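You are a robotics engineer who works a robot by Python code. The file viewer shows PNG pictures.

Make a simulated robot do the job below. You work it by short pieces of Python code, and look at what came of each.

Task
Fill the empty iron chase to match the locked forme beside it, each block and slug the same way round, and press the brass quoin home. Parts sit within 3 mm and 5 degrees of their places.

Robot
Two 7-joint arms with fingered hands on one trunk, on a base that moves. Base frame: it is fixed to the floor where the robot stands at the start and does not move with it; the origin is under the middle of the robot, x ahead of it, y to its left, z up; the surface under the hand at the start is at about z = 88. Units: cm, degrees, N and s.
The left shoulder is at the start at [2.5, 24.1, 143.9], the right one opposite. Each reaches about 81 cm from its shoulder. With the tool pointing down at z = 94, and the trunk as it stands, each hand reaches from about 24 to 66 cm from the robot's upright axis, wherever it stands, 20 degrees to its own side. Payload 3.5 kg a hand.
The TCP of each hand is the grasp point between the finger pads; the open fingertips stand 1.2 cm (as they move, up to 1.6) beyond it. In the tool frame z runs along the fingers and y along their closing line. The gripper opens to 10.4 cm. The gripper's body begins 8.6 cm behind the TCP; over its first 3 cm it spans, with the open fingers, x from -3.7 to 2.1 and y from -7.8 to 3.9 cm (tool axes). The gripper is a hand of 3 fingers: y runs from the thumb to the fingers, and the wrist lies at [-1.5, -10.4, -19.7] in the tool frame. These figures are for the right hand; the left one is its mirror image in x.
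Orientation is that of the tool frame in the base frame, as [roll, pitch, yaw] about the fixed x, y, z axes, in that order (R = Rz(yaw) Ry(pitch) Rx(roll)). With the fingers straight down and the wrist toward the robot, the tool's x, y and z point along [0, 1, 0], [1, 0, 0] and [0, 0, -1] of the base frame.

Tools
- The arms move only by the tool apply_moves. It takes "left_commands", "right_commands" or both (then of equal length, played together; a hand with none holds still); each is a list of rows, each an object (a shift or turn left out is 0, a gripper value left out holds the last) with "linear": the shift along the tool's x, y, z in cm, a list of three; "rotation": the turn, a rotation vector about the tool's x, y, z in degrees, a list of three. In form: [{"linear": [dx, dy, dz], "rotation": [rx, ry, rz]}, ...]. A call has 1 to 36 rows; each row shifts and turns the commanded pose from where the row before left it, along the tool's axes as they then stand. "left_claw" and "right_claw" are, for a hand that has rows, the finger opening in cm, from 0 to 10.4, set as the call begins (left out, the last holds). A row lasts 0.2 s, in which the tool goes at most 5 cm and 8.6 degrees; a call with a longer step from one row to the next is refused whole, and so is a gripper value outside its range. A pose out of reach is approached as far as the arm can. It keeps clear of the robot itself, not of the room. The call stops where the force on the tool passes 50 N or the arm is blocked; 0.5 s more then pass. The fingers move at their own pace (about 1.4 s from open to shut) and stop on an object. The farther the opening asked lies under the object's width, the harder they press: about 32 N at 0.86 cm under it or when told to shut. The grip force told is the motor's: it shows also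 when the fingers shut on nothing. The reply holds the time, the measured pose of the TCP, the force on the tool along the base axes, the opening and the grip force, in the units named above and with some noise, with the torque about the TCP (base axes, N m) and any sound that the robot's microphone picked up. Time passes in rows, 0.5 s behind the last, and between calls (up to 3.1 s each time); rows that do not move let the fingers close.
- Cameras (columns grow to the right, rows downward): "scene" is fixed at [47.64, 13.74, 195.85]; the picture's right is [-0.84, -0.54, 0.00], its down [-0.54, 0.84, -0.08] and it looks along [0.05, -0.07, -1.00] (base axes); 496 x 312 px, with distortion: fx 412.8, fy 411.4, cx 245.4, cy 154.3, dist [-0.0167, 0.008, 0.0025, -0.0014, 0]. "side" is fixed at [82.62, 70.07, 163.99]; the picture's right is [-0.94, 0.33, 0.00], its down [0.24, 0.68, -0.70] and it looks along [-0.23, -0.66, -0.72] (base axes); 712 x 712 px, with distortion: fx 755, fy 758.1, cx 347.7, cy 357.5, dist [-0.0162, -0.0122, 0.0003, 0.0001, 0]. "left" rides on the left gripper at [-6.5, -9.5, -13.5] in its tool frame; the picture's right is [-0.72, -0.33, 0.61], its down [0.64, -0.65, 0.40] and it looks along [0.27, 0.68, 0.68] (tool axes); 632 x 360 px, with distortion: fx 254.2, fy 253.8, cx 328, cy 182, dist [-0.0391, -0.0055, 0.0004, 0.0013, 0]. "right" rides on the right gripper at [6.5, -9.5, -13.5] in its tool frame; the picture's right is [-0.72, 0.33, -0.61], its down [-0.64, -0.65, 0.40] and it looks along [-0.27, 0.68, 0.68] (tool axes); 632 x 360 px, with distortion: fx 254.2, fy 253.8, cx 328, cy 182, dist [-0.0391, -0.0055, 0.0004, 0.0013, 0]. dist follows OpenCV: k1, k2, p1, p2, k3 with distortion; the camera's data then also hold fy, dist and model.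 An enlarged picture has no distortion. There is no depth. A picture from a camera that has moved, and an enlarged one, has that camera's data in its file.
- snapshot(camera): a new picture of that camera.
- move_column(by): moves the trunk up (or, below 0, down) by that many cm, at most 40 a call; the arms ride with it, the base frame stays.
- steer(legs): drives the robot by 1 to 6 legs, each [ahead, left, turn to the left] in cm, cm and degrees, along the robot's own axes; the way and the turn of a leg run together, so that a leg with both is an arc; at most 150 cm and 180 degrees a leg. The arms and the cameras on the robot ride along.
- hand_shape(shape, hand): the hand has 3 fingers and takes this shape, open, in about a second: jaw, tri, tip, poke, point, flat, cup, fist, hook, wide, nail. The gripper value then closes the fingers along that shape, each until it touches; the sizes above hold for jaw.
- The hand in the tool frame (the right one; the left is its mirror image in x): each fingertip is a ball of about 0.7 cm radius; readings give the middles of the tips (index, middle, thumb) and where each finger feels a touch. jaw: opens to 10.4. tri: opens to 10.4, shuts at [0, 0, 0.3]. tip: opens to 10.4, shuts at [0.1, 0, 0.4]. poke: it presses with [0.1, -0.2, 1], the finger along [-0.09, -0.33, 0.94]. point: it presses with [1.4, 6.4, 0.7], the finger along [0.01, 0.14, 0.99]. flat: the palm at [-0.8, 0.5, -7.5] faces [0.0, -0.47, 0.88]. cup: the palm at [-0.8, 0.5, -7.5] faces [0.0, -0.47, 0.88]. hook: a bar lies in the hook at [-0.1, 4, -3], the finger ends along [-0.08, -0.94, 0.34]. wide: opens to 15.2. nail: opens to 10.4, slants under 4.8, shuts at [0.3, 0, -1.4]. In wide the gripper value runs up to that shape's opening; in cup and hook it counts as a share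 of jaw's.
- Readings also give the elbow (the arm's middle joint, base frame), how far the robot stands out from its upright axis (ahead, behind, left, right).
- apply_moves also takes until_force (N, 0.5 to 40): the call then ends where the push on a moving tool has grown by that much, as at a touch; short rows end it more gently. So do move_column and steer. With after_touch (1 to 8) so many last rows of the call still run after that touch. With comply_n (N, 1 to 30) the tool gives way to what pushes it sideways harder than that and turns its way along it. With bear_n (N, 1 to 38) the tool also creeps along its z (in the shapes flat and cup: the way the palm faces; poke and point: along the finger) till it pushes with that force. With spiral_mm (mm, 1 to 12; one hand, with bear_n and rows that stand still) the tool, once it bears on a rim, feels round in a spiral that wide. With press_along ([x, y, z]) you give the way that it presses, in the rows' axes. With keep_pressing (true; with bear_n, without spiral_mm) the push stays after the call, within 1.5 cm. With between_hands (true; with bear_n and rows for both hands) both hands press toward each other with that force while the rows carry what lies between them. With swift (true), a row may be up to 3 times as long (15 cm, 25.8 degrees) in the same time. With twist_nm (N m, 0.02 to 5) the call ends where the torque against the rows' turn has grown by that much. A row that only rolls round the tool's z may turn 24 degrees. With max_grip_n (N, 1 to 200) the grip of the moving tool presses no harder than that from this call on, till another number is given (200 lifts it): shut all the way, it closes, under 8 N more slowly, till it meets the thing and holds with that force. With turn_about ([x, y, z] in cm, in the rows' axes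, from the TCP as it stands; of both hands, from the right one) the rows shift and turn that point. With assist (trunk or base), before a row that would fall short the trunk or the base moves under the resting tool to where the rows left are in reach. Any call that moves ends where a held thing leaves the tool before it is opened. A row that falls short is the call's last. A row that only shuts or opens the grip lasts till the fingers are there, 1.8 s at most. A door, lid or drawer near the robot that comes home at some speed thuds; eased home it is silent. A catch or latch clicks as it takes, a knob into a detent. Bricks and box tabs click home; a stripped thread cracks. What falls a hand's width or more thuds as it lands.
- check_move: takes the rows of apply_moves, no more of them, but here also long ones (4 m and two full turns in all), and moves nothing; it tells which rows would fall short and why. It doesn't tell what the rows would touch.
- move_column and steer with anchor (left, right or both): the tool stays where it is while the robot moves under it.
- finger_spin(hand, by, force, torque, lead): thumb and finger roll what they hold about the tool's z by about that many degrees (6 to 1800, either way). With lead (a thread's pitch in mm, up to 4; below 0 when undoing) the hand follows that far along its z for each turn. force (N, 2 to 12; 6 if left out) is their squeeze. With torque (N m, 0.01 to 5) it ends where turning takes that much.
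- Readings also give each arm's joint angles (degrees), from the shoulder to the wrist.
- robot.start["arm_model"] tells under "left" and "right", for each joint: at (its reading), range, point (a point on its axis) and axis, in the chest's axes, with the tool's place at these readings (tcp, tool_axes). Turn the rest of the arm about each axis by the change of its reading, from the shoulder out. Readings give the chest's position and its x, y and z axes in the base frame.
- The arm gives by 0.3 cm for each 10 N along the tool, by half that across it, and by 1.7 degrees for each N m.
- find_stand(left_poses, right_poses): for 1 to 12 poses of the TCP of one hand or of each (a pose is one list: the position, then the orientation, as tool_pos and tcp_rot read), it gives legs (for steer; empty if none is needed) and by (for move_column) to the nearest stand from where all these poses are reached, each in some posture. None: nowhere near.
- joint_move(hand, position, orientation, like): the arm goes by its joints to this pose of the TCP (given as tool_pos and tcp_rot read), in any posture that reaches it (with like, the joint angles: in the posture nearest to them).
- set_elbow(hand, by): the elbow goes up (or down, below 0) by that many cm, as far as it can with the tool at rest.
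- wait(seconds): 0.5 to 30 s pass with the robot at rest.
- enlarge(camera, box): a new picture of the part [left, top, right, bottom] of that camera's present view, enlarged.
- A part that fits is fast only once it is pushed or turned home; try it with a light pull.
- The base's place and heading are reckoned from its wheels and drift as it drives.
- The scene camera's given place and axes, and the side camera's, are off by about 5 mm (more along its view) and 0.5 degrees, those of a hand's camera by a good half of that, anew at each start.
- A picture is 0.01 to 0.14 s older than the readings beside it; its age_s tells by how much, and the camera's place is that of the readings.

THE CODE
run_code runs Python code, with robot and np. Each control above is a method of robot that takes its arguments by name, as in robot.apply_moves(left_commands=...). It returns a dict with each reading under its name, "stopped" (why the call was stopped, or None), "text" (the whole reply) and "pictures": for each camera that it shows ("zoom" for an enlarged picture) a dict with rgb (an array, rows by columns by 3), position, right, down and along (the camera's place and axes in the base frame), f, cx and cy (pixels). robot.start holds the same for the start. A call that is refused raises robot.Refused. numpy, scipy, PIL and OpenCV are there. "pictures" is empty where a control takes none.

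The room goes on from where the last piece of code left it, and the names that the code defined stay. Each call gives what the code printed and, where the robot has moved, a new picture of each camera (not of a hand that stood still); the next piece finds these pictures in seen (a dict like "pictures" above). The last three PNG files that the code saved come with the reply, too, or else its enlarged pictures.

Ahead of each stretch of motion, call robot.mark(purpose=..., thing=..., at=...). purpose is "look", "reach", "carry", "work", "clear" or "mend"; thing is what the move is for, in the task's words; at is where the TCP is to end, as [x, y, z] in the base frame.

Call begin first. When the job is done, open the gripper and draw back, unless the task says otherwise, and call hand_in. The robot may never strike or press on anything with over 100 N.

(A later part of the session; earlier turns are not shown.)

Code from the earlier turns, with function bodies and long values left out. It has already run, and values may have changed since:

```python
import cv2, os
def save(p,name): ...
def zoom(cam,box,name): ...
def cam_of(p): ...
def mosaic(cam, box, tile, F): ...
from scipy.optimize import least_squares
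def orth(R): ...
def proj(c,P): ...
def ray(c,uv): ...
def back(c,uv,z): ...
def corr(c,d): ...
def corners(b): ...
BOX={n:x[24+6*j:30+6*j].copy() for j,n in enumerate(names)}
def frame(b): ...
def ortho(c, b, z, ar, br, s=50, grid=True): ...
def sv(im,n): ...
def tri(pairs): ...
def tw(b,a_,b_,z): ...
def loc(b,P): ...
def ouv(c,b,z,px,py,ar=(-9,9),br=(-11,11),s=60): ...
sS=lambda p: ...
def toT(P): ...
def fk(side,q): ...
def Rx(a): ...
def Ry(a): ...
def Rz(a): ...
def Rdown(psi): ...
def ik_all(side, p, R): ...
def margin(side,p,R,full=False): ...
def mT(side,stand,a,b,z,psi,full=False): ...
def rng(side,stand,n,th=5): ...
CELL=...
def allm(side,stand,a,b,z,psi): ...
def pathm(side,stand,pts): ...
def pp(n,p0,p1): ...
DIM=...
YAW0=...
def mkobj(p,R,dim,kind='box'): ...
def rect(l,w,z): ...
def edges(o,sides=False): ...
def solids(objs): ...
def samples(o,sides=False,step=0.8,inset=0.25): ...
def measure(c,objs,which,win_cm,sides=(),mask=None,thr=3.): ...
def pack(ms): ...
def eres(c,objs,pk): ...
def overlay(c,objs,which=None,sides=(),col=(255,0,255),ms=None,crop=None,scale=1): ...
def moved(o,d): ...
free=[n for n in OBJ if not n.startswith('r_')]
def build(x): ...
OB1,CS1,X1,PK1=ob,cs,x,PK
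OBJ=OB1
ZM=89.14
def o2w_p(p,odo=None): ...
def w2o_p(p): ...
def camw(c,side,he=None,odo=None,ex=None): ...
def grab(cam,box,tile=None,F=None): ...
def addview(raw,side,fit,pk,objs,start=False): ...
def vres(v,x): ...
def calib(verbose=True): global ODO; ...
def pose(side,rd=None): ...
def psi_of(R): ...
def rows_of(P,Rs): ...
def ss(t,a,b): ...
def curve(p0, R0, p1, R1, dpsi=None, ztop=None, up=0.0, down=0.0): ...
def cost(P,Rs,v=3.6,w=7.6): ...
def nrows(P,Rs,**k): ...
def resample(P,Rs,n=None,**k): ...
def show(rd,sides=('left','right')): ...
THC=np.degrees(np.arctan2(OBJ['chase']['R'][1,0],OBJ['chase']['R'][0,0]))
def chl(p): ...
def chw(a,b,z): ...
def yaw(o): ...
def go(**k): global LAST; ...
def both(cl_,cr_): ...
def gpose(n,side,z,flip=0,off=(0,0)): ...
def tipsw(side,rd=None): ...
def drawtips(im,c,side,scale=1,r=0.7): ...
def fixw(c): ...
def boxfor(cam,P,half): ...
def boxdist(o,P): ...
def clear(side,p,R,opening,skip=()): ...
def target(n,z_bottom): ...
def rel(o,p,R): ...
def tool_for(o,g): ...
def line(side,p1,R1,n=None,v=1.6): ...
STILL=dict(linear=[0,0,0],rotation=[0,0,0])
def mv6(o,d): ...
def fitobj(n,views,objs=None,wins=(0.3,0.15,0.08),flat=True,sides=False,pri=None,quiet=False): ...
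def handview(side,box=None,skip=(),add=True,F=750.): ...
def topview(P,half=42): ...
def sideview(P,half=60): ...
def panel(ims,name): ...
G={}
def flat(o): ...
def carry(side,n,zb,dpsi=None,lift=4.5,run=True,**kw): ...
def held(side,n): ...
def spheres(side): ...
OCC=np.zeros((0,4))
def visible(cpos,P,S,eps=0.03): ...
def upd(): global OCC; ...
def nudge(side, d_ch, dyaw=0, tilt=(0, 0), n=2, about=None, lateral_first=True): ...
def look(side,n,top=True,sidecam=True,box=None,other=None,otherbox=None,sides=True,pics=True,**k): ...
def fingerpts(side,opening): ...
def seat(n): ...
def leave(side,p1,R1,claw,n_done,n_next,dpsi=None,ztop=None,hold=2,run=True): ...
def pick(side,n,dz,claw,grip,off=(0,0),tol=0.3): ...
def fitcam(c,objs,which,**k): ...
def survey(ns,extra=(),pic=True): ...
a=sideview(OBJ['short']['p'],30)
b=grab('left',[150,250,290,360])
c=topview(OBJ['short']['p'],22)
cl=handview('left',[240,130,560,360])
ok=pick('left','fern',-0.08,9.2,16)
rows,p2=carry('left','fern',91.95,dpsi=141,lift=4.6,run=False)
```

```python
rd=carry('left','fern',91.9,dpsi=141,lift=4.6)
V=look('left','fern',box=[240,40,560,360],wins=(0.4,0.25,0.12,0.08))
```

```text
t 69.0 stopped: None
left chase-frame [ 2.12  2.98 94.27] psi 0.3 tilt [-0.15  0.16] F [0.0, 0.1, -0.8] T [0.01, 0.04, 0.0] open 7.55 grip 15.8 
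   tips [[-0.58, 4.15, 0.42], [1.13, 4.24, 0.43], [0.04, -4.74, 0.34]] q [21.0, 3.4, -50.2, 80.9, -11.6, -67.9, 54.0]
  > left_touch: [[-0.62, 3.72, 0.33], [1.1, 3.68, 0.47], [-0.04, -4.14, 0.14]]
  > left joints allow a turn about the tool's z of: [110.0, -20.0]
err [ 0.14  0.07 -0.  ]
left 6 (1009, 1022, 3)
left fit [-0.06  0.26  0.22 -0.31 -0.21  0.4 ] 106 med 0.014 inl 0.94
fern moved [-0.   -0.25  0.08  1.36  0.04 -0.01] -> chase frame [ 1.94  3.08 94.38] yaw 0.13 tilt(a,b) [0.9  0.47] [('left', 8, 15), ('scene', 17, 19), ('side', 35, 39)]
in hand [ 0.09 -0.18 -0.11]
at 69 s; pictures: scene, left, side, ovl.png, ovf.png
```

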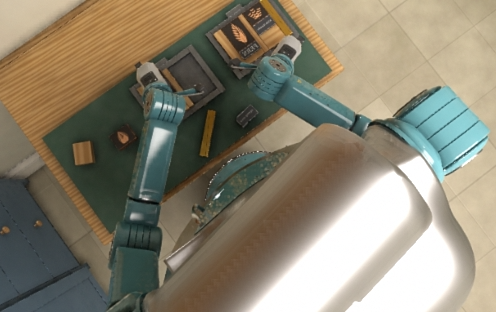

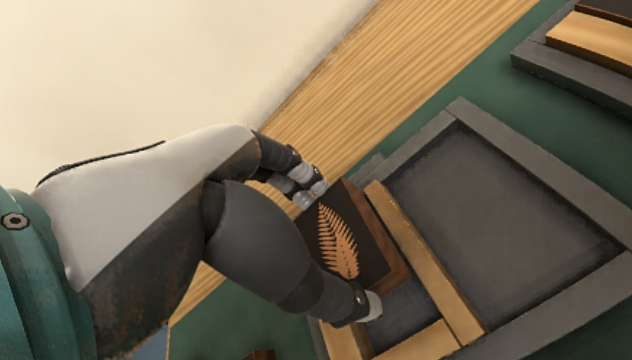

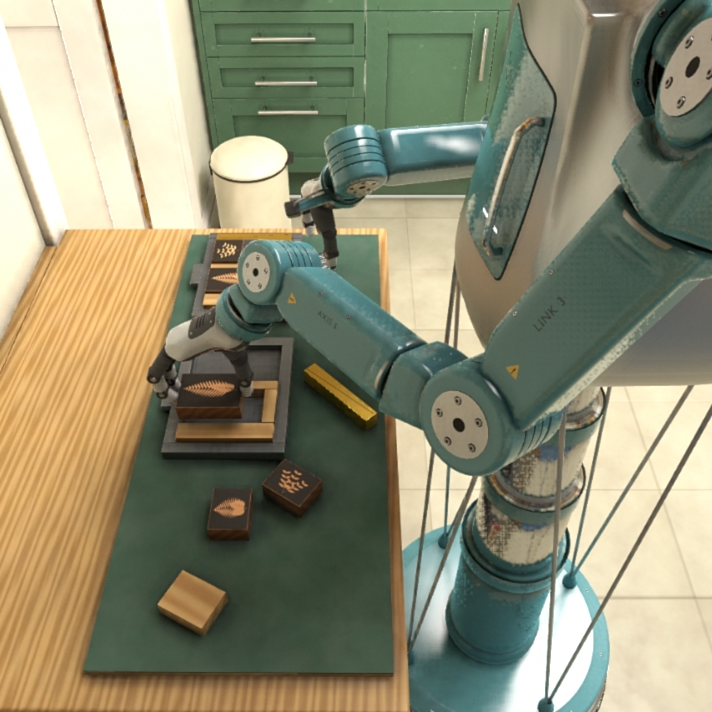

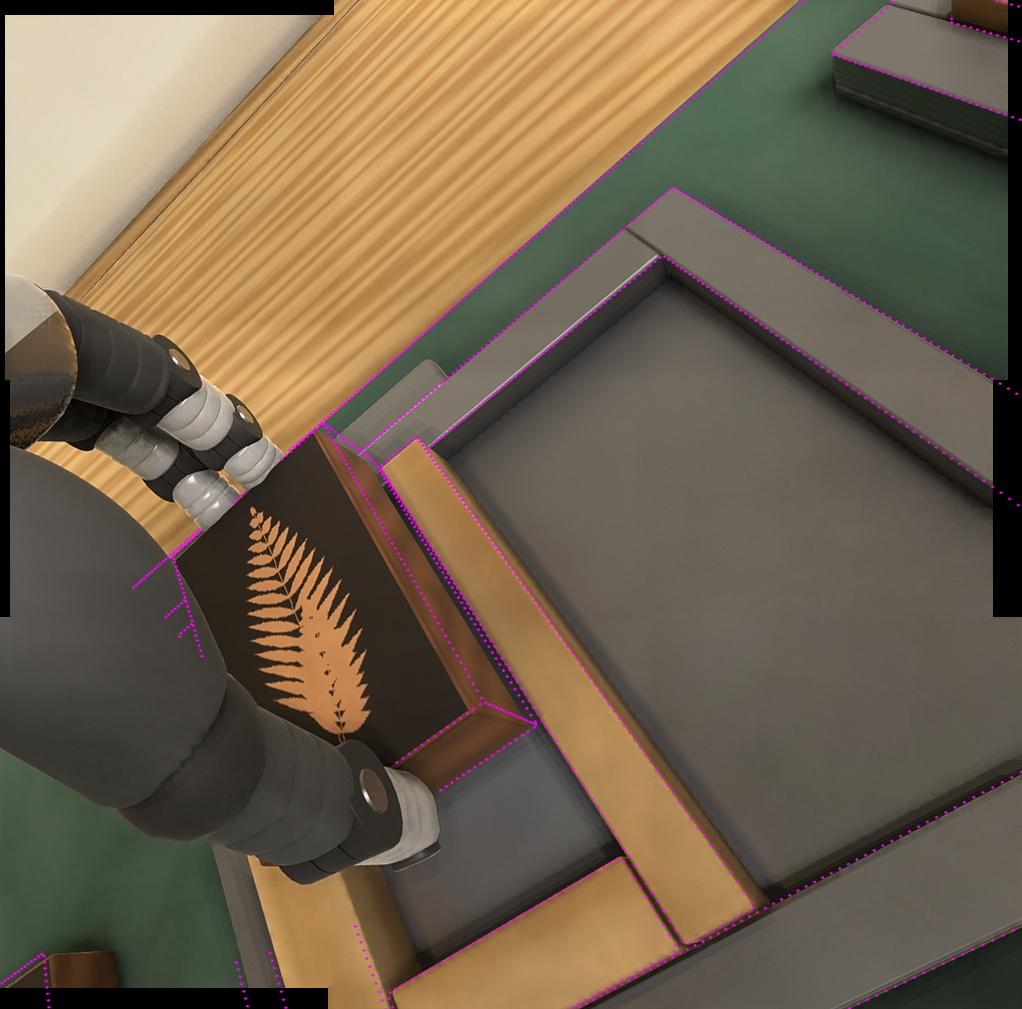

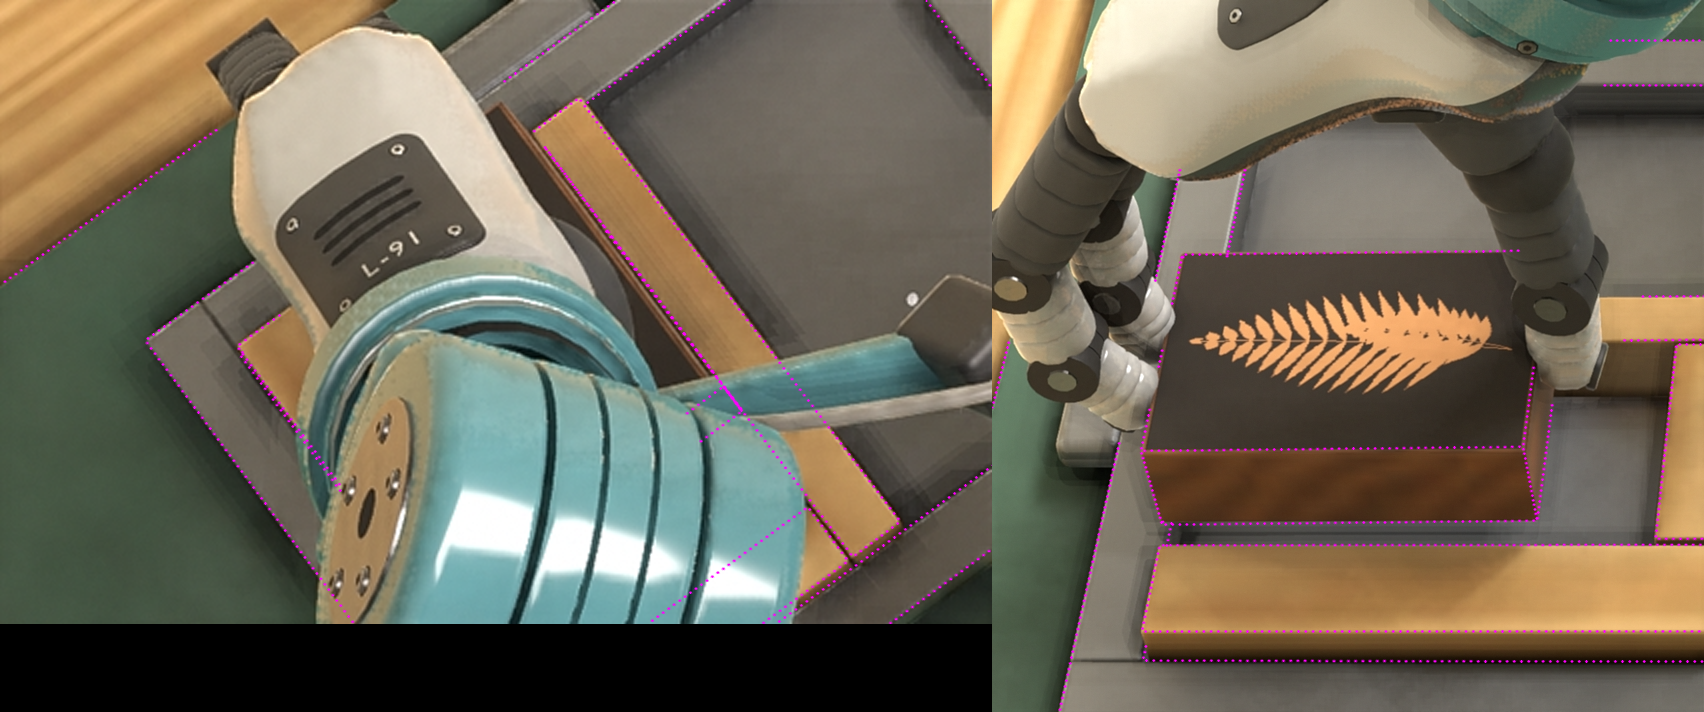

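```python
cl,t,s_=V
def small_occ(k):
    global OCC
    upd(); OCC=OCC.copy(); OCC[:,3]*=k
small_occ(0.7)
o_start=mv6(OBJ['fern'],np.r_[OBJ['chase']['R']@np.array([-0.02,0.15,0.1]),0,0,0]); ob=dict(OBJ); ob['fern']=o_start
o2=fitobj('fern',V,objs=ob,flat=False,sides=False,wins=(0.12,0.08)); ob['fern']=o2
o3=fitobj('fern',V,objs=ob,flat=False,sides=True,wins=(0.08,0.07)); ob['fern']=o3
t2=topview(chw(4,0.5,93),22)
sv(overlay(cl,ob,sides=['fern'],scale=2,crop=(150,380,650,900)),'ovl.png'); panel([overlay(t2,ob,scale=2,sides=['fern']),overlay(s_,ob,sides=['fern'])],'ovf.png')
```

```text
fern moved [-0.03 -0.09 -0.06  0.37  1.02 -1.25] -> chase frame [ 1.92  3.13 94.42] yaw -1.11 tilt(a,b) [1.99 0.45] [('left', 7, 10), ('scene', 8, 10), ('side', 24, 26)]
fern moved [ 0.01  0.    0.02 -0.08  0.07  0.16] -> chase frame [ 1.93  3.13 94.44] yaw -0.96 tilt(a,b) [2.03 0.55] [('left', 16, 22), ('scene', 14, 22), ('side', 40, 42)]
at 69 s; pictures: ovl.png, ovf.png
```

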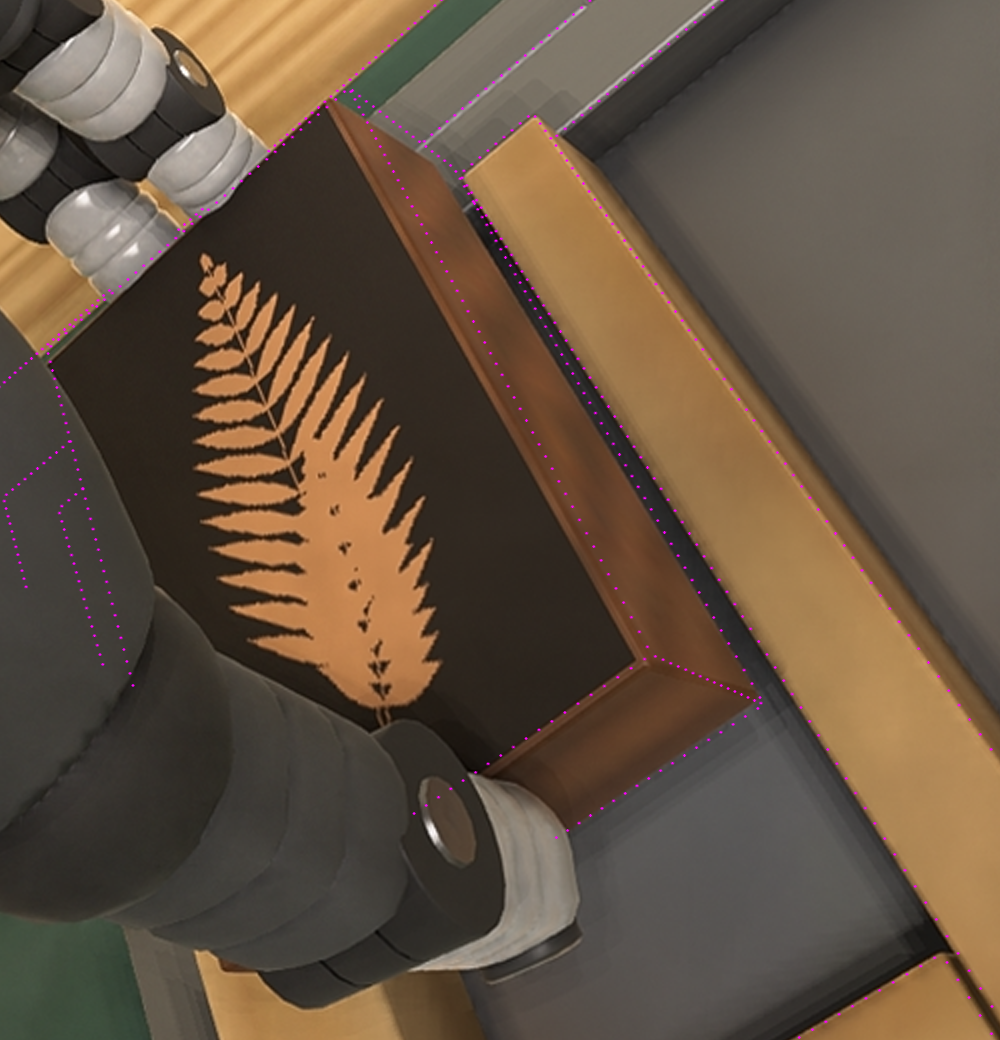

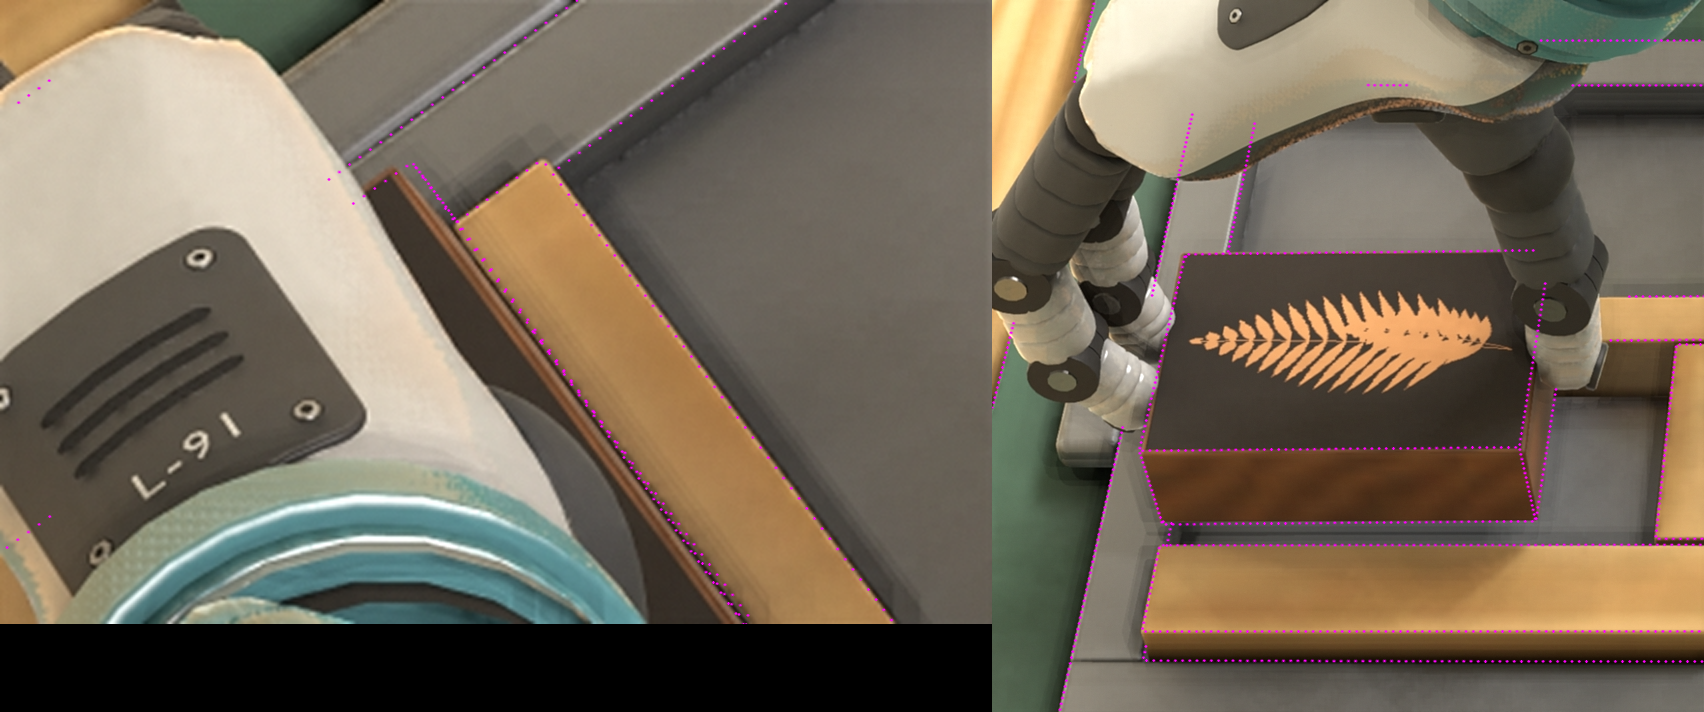

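```python
SP=40
def face(c,o,m=0.):
    l,w,_=o['dim']; aa=np.arange(-l/2-m,l/2+m,1/SP); bb=np.arange(-w/2-m,w/2+m,1/SP); A,B=np.meshgrid(aa,bb)
    P=np.c_[A.ravel(),B.ravel(),np.zeros(A.size)]@o['R'].T+o['p']; uv=proj(c,P).astype(np.float32)
    im=cv2.remap(c['img'],uv[:,0].reshape(A.shape),uv[:,1].reshape(A.shape),cv2.INTER_CUBIC)
    return cv2.GaussianBlur(im.astype(np.float32)@np.array([.5,.35,.15],np.float32),(0,0),1.2),aa,bb
OBS={n:mkobj(OB1[n]['p'],OB1[n]['R'],DIM[n]) for n in ('fern','sprig','fslug','thanks')}
OB1start={n:moved(mkobj([*BOX[n][:2],89.07+DIM[n][2]],Rz(YAW0[n]),DIM[n]),[X1[24+3*free.index(n)],X1[25+3*free.index(n)],X1[-2],X1[26+3*free.index(n)]]) for n in OBS}
TPL={n:face(CS1['T'],OB1start[n]) for n in OBS}
def texmeas(c,o,n,m=0.5,half=0.8):
    T,ta,tb=TPL[n]; I,ia,ib=face(c,o,m); h=int(half*SP); M=int(round(m*SP)); out=[]; sd0=T[8:-8,8:-8].std()
    hy=min(h,T.shape[0]//2-8); hx=min(h,T.shape[1]//2-8)
    for y in np.linspace(hy+7,T.shape[0]-hy-8,max(1,int((T.shape[0]-2*hy)/24)+1)).astype(int):
        for x_ in np.linspace(hx+7,T.shape[1]-hx-8,max(1,int((T.shape[1]-2*hx)/24)+1)).astype(int):
            p=T[y-hy:y+hy+1,x_-hx:x_+hx+1]
            if p.std()<0.8*sd0: continue
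            S=cv2.matchTemplate(I[y-hy:y+hy+1+2*M,x_-hx:x_+hx+1+2*M],p,cv2.TM_CCOEFF_NORMED)
            j,i=np.unravel_index(S.argmax(),S.shape)
            if S[j,i]<0.8 or j in(0,S.shape[0]-1) or i in(0,S.shape[1]-1): continue
            di=0.5*(S[j,i-1]-S[j,i+1])/(S[j,i-1]-2*S[j,i]+S[j,i+1]); dj=0.5*(S[j-1,i]-S[j+1,i])/(S[j-1,i]-2*S[j,i]+S[j+1,i])
            L=np.array([ta[x_],tb[y],0]); Q=L+np.array([i+di-M,j+dj-M,0])/SP; P=o['R']@Q+o['p']; u=proj(c,P)[0]; sc=((P-c['pos'])@c['R'][2])/c['f']
            out+=[(n,L,u,np.array([1.,0]),sc*1.3,1),(n,L,u,np.array([0,1.]),sc*1.3,1)]
    return out
def fitobj(n,views,objs=None,wins=(0.3,0.15,0.08),flat=True,sides=False,pri=None,quiet=False):
    objs=dict(objs or OBJ); o0=objs[n]; d=np.zeros(6)
    pri=np.array(pri if pri is not None else ([.5,.5,.005,.02,.02,5] if flat else [.5,.5,.3,3,3,5]))
    if n in TPL: wins=(None,None,0.08,0.07)
    for win in wins:
        objs[n]=mv6(o0,d)
        tx=[texmeas(c,objs[n],n) if n in TPL else [] for c in views]
        pks=[pack(t_+(measure(c,objs,[n],win,sides=[n] if sides else ()) if win else [])) for c,t_ in zip(views,tx)]
        f=lambda d: np.concatenate([eres(c,{n:mv6(o0,d)},pk)/max(0.025,(win or .2)/5) for c,pk in zip(views,pks)]+[d/pri])
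        d=least_squares(f,d,loss='cauchy',x_scale=[.1,.1,.1,1,1,1]).x
    o=mv6(o0,d); es=[eres(c,{n:o},pk) for c,pk in zip(views,pks)]
    if not quiet: print(n,'moved',d,'-> chase frame',chl(o['p']),'yaw %.2f'%((yaw(o)-THC+180)%360-180),'tilt(a,b)',np.degrees(OBJ['chase']['R'].T@o['R'][:,2])[:2],[(c['name'],int((np.abs(e)<.05).sum()),len(e),'tex%d'%len(t_)) for c,e,t_ in zip(views,es,tx)])
    return o
ob['fern']=OBJ['fern']
o4=fitobj('fern',[cl,t2,s_],objs=ob,flat=False,sides=True); ob['fern']=o4
sv(overlay(cl,ob,sides=['fern'],scale=2,crop=(150,380,650,900)),'ovl.png'); panel([overlay(t2,ob,scale=2,sides=['fern']),overlay(s_,ob,sides=['fern'])],'ovf.png')
```

```text
fern moved [-0.01  0.16  0.12 -0.83 -0.23  0.19] -> chase frame [ 1.87  3.22 94.5 ] yaw 0.31 tilt(a,b) [0.4  1.18] [('left', 62, 127, 'tex98'), ('scene', 15, 15, 'tex0'), ('side', 129, 139, 'tex98')]
at 69 s; pictures: ovl.png, ovf.png
```

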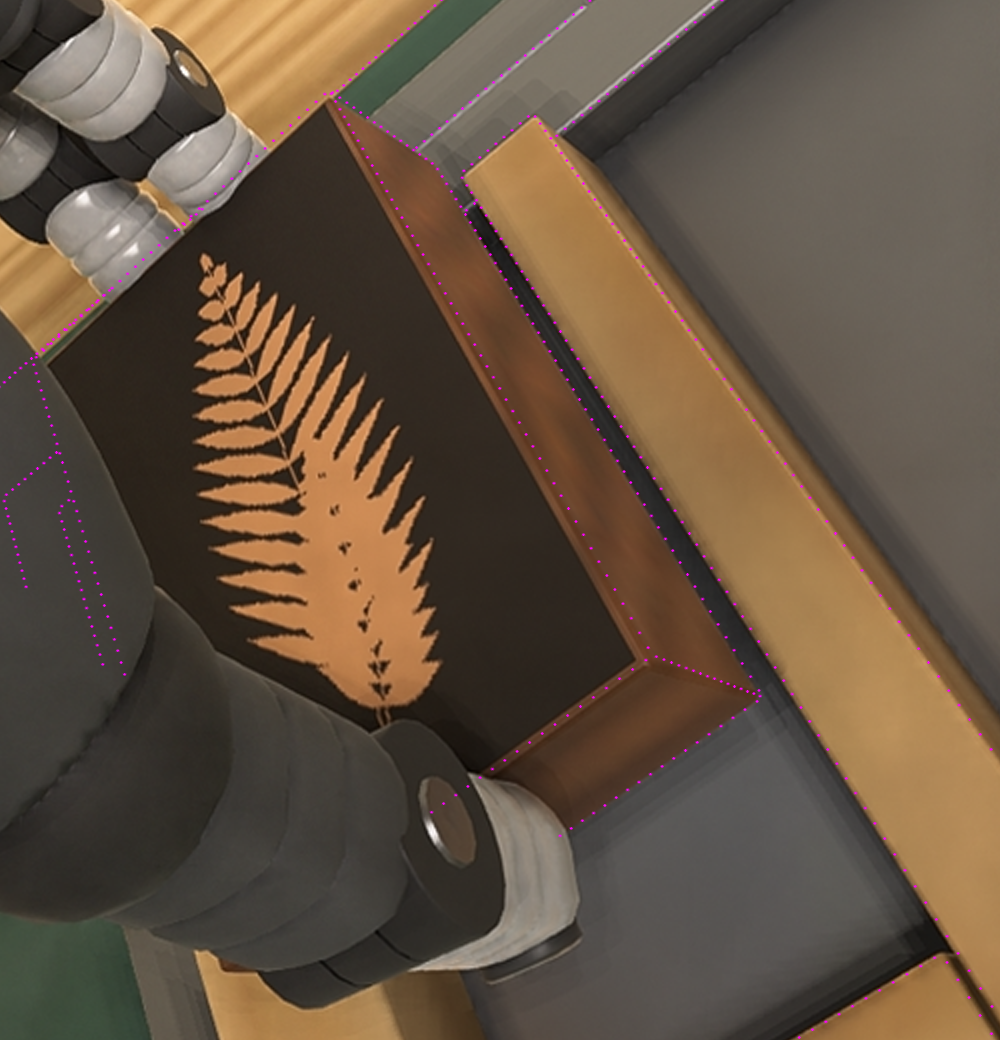

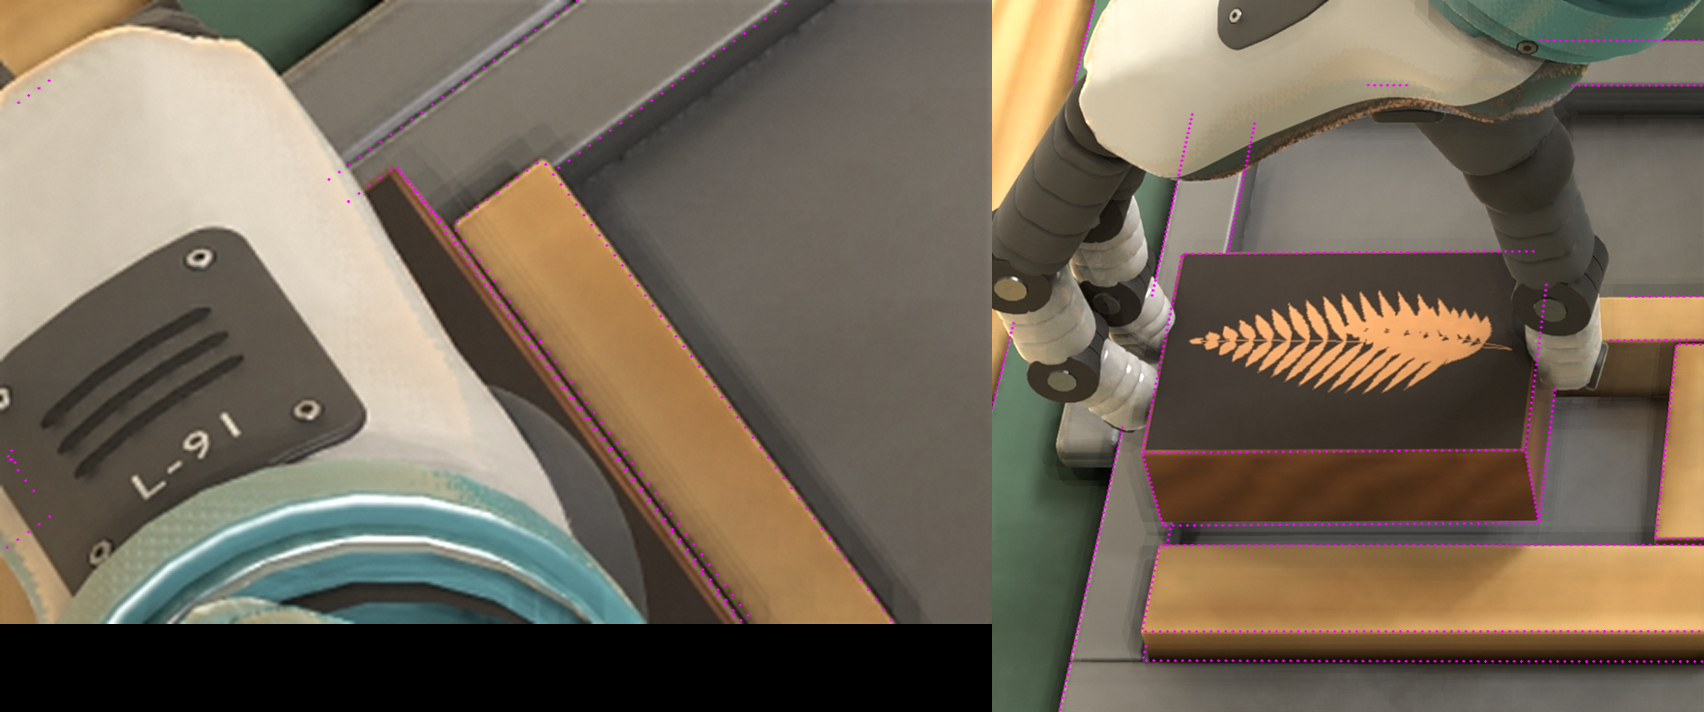

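```python
OBJ['fern']=o4; G['fern']=rel(o4,*pose('left'))
rows=nudge('left',[-0.04,0.01,-0.45],n=2)+nudge('left',[0,0,-2.4],n=9)
rd=go(left_commands=rows,until_force=3.5); held('left','fern'); print('predicted',chl(OBJ['fern']['p']))
V=look('left','fern',box=[240,40,560,360],sides=False)
for n in ('reglet','wide'): fitobj(n,V,flat=False,wins=(0.2,0.1,0.08),pri=[.3,.3,.1,.5,.5,3])
```

```text
t 72.0 stopped: stopped in row 11 (left hand): the force on the tool changed by as much as was asked; the commanded pose now lies on the row's line, as far along as the tool got
left chase-frame [ 2.19  2.87 91.78] psi 0.3 tilt [-0.06  0.13] F [-0.5, 0.8, 0.3] T [0.01, -0.06, 0.01] open 7.51 grip 15.6 
   tips [[-0.58, 4.15, 0.42], [1.13, 4.24, 0.43], [0.03, -4.73, 0.34]] q [20.7, 2.4, -50.4, 75.1, -13.2, -62.8, 55.6]
  > left_touch: [[-0.6, 3.69, 0.46], [1.1, 3.88, 0.46], [-0.08, -4.3, 0.15]]
  > left joints allow a turn about the tool's z of: [110.0, -20.0]
  > stopped in row 11 (left hand): the force on the tool changed by as much as was asked; the commanded pose now lies on the row's line, as far along as the tool got
predicted [ 1.95  3.11 92.01]
left 6 (1009, 1022, 3)
left fit [-0.04  0.02 -0.03  0.22 -0.01  0.18] 98 med 0.013 inl 0.99
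fern moved [-0.02  0.17  0.02  1.06 -0.43  0.16] -> chase frame [ 1.87  3.27 92.03] yaw 0.48 tilt(a,b) [0.26 0.03] [('left', 99, 111, 'tex98'), ('scene', 4, 5, 'tex0'), ('side', 116, 120, 'tex98')]
in hand [ 0.4  -0.32 -0.25]
reglet moved [-0.01 -0.   -0.    0.63 -0.26 -0.2 ] -> chase frame [-0.05 -0.35 91.54] yaw 0.34 tilt(a,b) [-0.03 -0.68] [('left', 30, 30, 'tex0'), ('scene', 23, 26, 'tex0'), ('side', 11, 11, 'tex0')]
wide moved [ 0.02  0.01 -0.02 -0.29  0.13  0.02] -> chase frame [-0.03  7.23 91.52] yaw 0.16 tilt(a,b) [0.02 0.31] [('left', 2, 2, 'tex0'), ('scene', 8, 8, 'tex0'), ('side', 30, 30, 'tex0')]
at 72 s; pictures: scene, left, side, ovl.png, ovf.png
```

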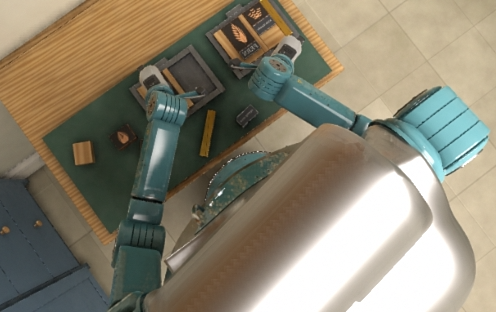

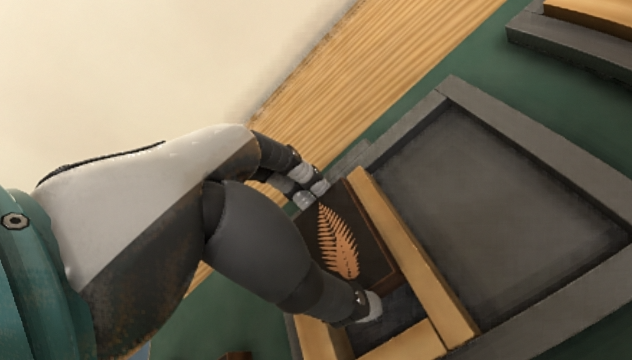

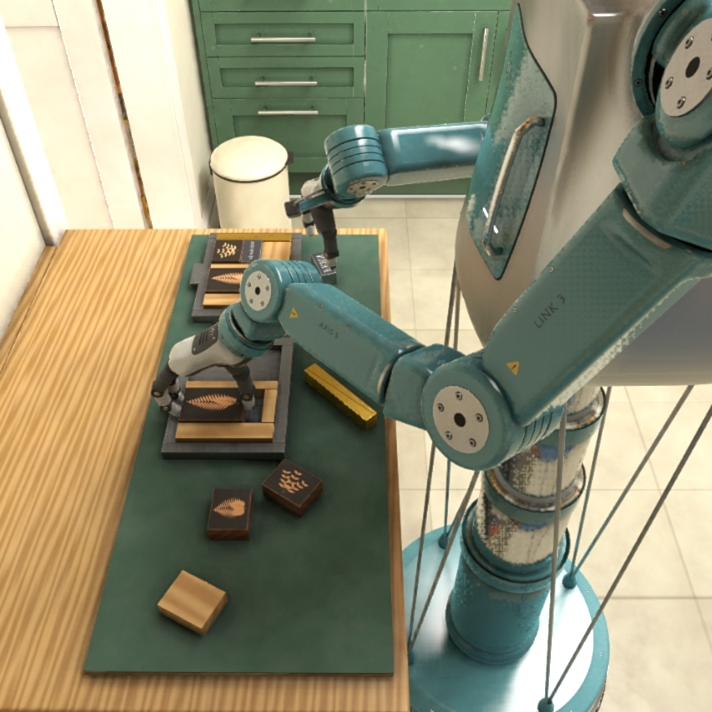

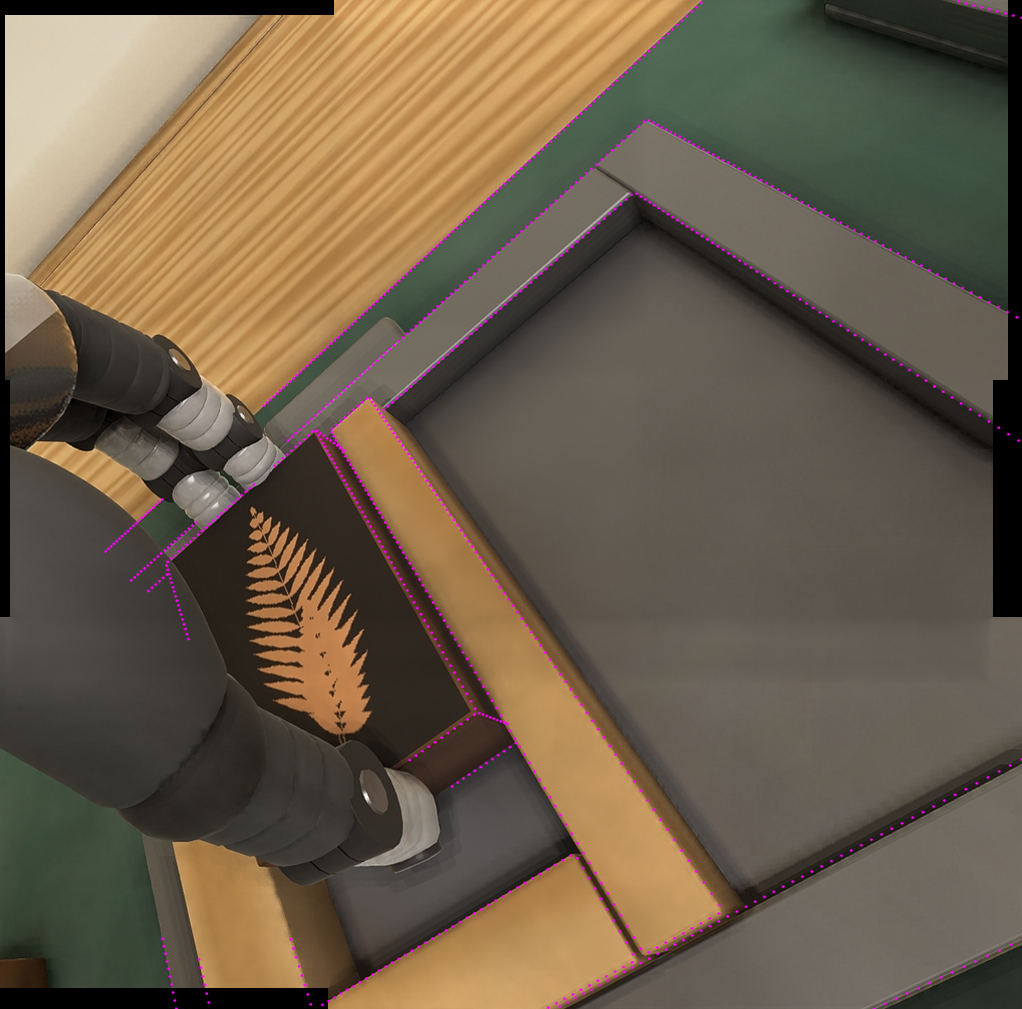

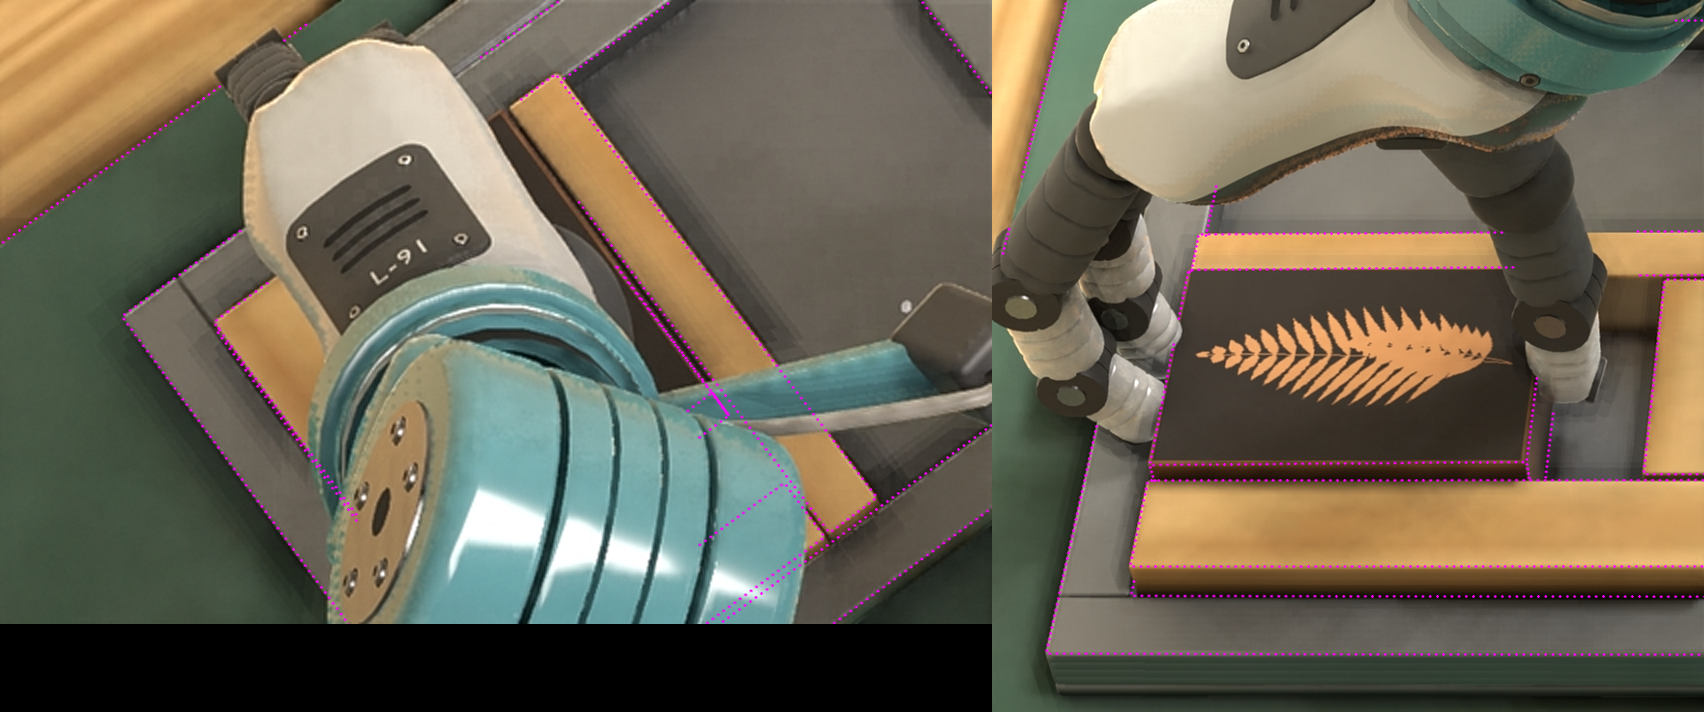

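```python
rd=go(left_commands=nudge('left',[0.3,0.0,0.02],n=2,lateral_first=False),until_force=3.5); held('left','fern'); upd()
s_=sideview(OBJ['fern']['p'],55)
o=fitobj('fern',[s_],flat=False,pri=[.3,.3,.02,.5,.5,2]); OBJ['fern']=o
sv(overlay(s_,OBJ),'ovf.png')
p1,R1=gpose('square','left',94.9); print(psi_of(R1)-THC, clear('left',gpose('square','left',OBJ['square']['p'][2])[0],R1,5.8))
rows=leave('left',p1,R1,8.7,'fern','square',run=False); print(len(rows),robot.check_move(left_commands=rows)['text'])
```

```text
t 72.8 stopped: None
left chase-frame [ 2.35  3.01 91.73] psi 0.3 tilt [-0.06  0.13] F [-0.7, 0.1, 0.5] T [0.02, -0.07, -0.01] open 7.51 grip 16.1 
   tips [[-0.58, 4.15, 0.42], [1.13, 4.24, 0.43], [0.03, -4.73, 0.34]] q [20.9, 2.3, -50.4, 74.7, -13.1, -62.7, 55.5]
  > left_touch: [[-0.6, 3.77, 0.42], [0.94, 3.83, 0.49], [0.03, -4.25, 0.17]]
  > left joints allow a turn about the tool's z of: [100.0, -20.0]
fern moved [-0.06 -0.17 -0.    0.59 -0.45 -0.04] -> chase frame [ 2.03  3.23 91.97] yaw 0.44 tilt(a,b) [ 0.04 -0.68] [('side', 118, 123, 'tex98')]
62.88712947859466 {'square': 0.6}
16 every row is in reach
left fingertips at the last pose, as now bent (base frame): [[89.4, 32.1, 94.6], [88.3, 33.4, 94.6], [82.5, 26.4, 94.7]]
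at 73 s; pictures: scene, side, ovf.png
```

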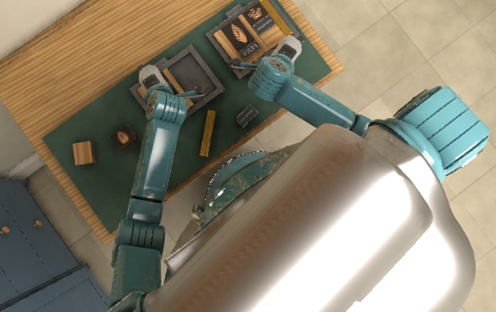

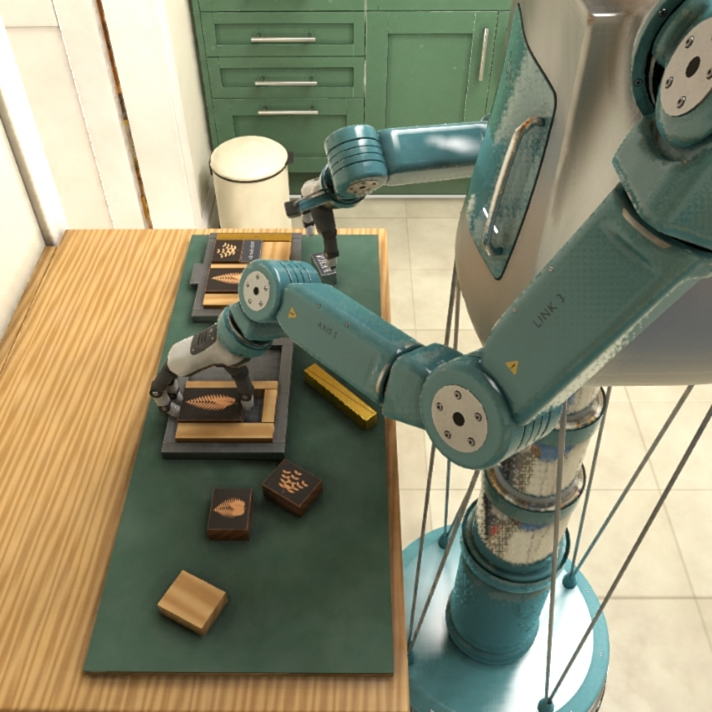

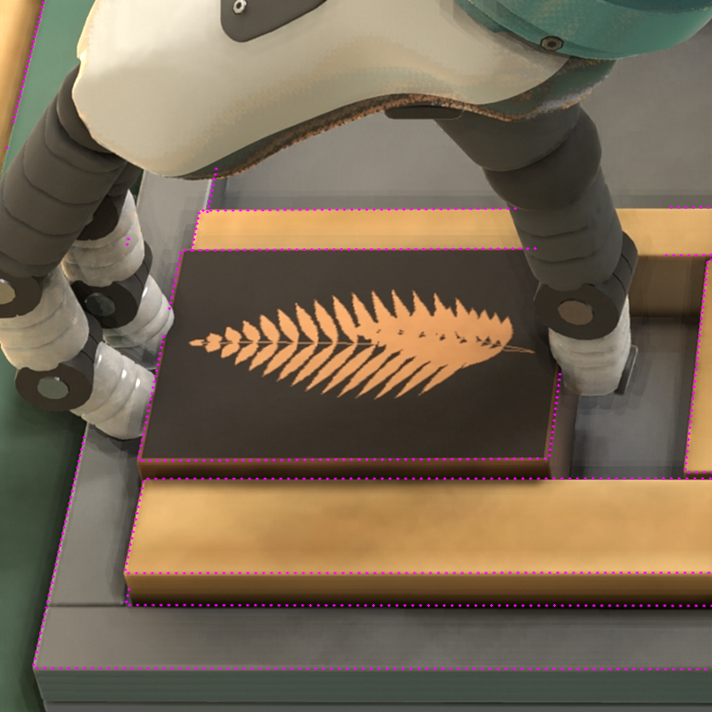

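```python
seat('fern')
rd=leave('left',p1,R1,8.7,'fern','square'); upd()
def survey(ns,extra=(),pic=True):
    t=topview(chw(0,0,91.5),60); s_=sideview(chw(0,0,91.5),72)
    for n in ns:
        OBJ[n]=fitobj(n,[t,s_,*extra],flat=False,wins=(0.2,0.1,0.08),pri=[.3,.3,.1,.1,.1,3]); seat(n)
    if pic: panel([overlay(t,OBJ,scale=2),overlay(s_,OBJ)],'ovf.png')
    return t,s_
survey(['wide','reglet','short','fern'])
cr=handview('right',[0,40,392,360]); calib(False); fitobj('fslug',[cr],flat=False,pri=[.3,.3,.05,.1,.1,3])
```

```text
t 77.2 stopped: None
left chase-frame [ 1.21 29.02 94.99] psi 62.9 tilt [ 0.2  -0.22] F [-1.0, -1.1, -0.6] T [0.01, -0.01, 0.0] open 8.73 grip 0.0 
   tips [[-0.58, 5.09, 0.35], [1.12, 4.94, 0.41], [-0.05, -5.04, 0.27]] q [13.0, 14.0, -25.4, 88.8, -19.3, -91.2, 85.4]
  > left joints allow a turn about the tool's z of: [200.0, -100.0]
err [ 0.19 -0.05  0.09]
wide moved [ 0.03  0.01 -0.   -0.   -0.01 -0.1 ] -> chase frame [-0.02  7.24 91.54] yaw 0.04 tilt(a,b) [-0.01 -0.  ] [('scene', 30, 30, 'tex0'), ('side', 4, 5, 'tex0')]
reglet moved [ 0.02 -0.02 -0.03 -0.02 -0.05 -0.44] -> chase frame [-0.01 -0.36 91.51] yaw 0.09 tilt(a,b) [-0.06  0.  ] [('scene', 29, 30, 'tex0'), ('side', 5, 7, 'tex0')]
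short moved [ 0.05 -0.01 -0.08 -0.   -0.   -0.23] -> chase frame [-5.2   3.15 91.46] yaw -0.13 tilt(a,b) [-0.  0.] [('scene', 12, 14, 'tex0'), ('side', 4, 4, 'tex0')]
fern moved [ 0.11  0.03 -0.2  -0.01 -0.05 -0.36] -> chase frame [ 2.12  3.3  91.74] yaw 0.08 tilt(a,b) [-0.05 -0.  ] [('scene', 117, 125, 'tex98'), ('side', 2, 7, 'tex2')]
right 6 (1162, 1412, 3)
right fit [-0.01  0.14  0.05 -0.05 -0.18 -0.06] 330 med 0.018 inl 0.9
HE L [ 0.05 -0.19  0.37 -0.27  0.19 -0.34] R [ 0.11  0.11  0.14 -0.21  0.08 -0.08] ODO [-0.3   0.17 -0.14 -0.15] +- [0.02 0.04 0.18 0.05]
fslug moved [ 0.    0.02  0.06 -0.    0.01 -0.06] -> chase frame [-11.28 -25.45  91.59] yaw -160.20 tilt(a,b) [0.01 0.01] [('right', 42, 42, 'tex28')]
at 77 s; pictures: scene, left, side, ovf.png
```

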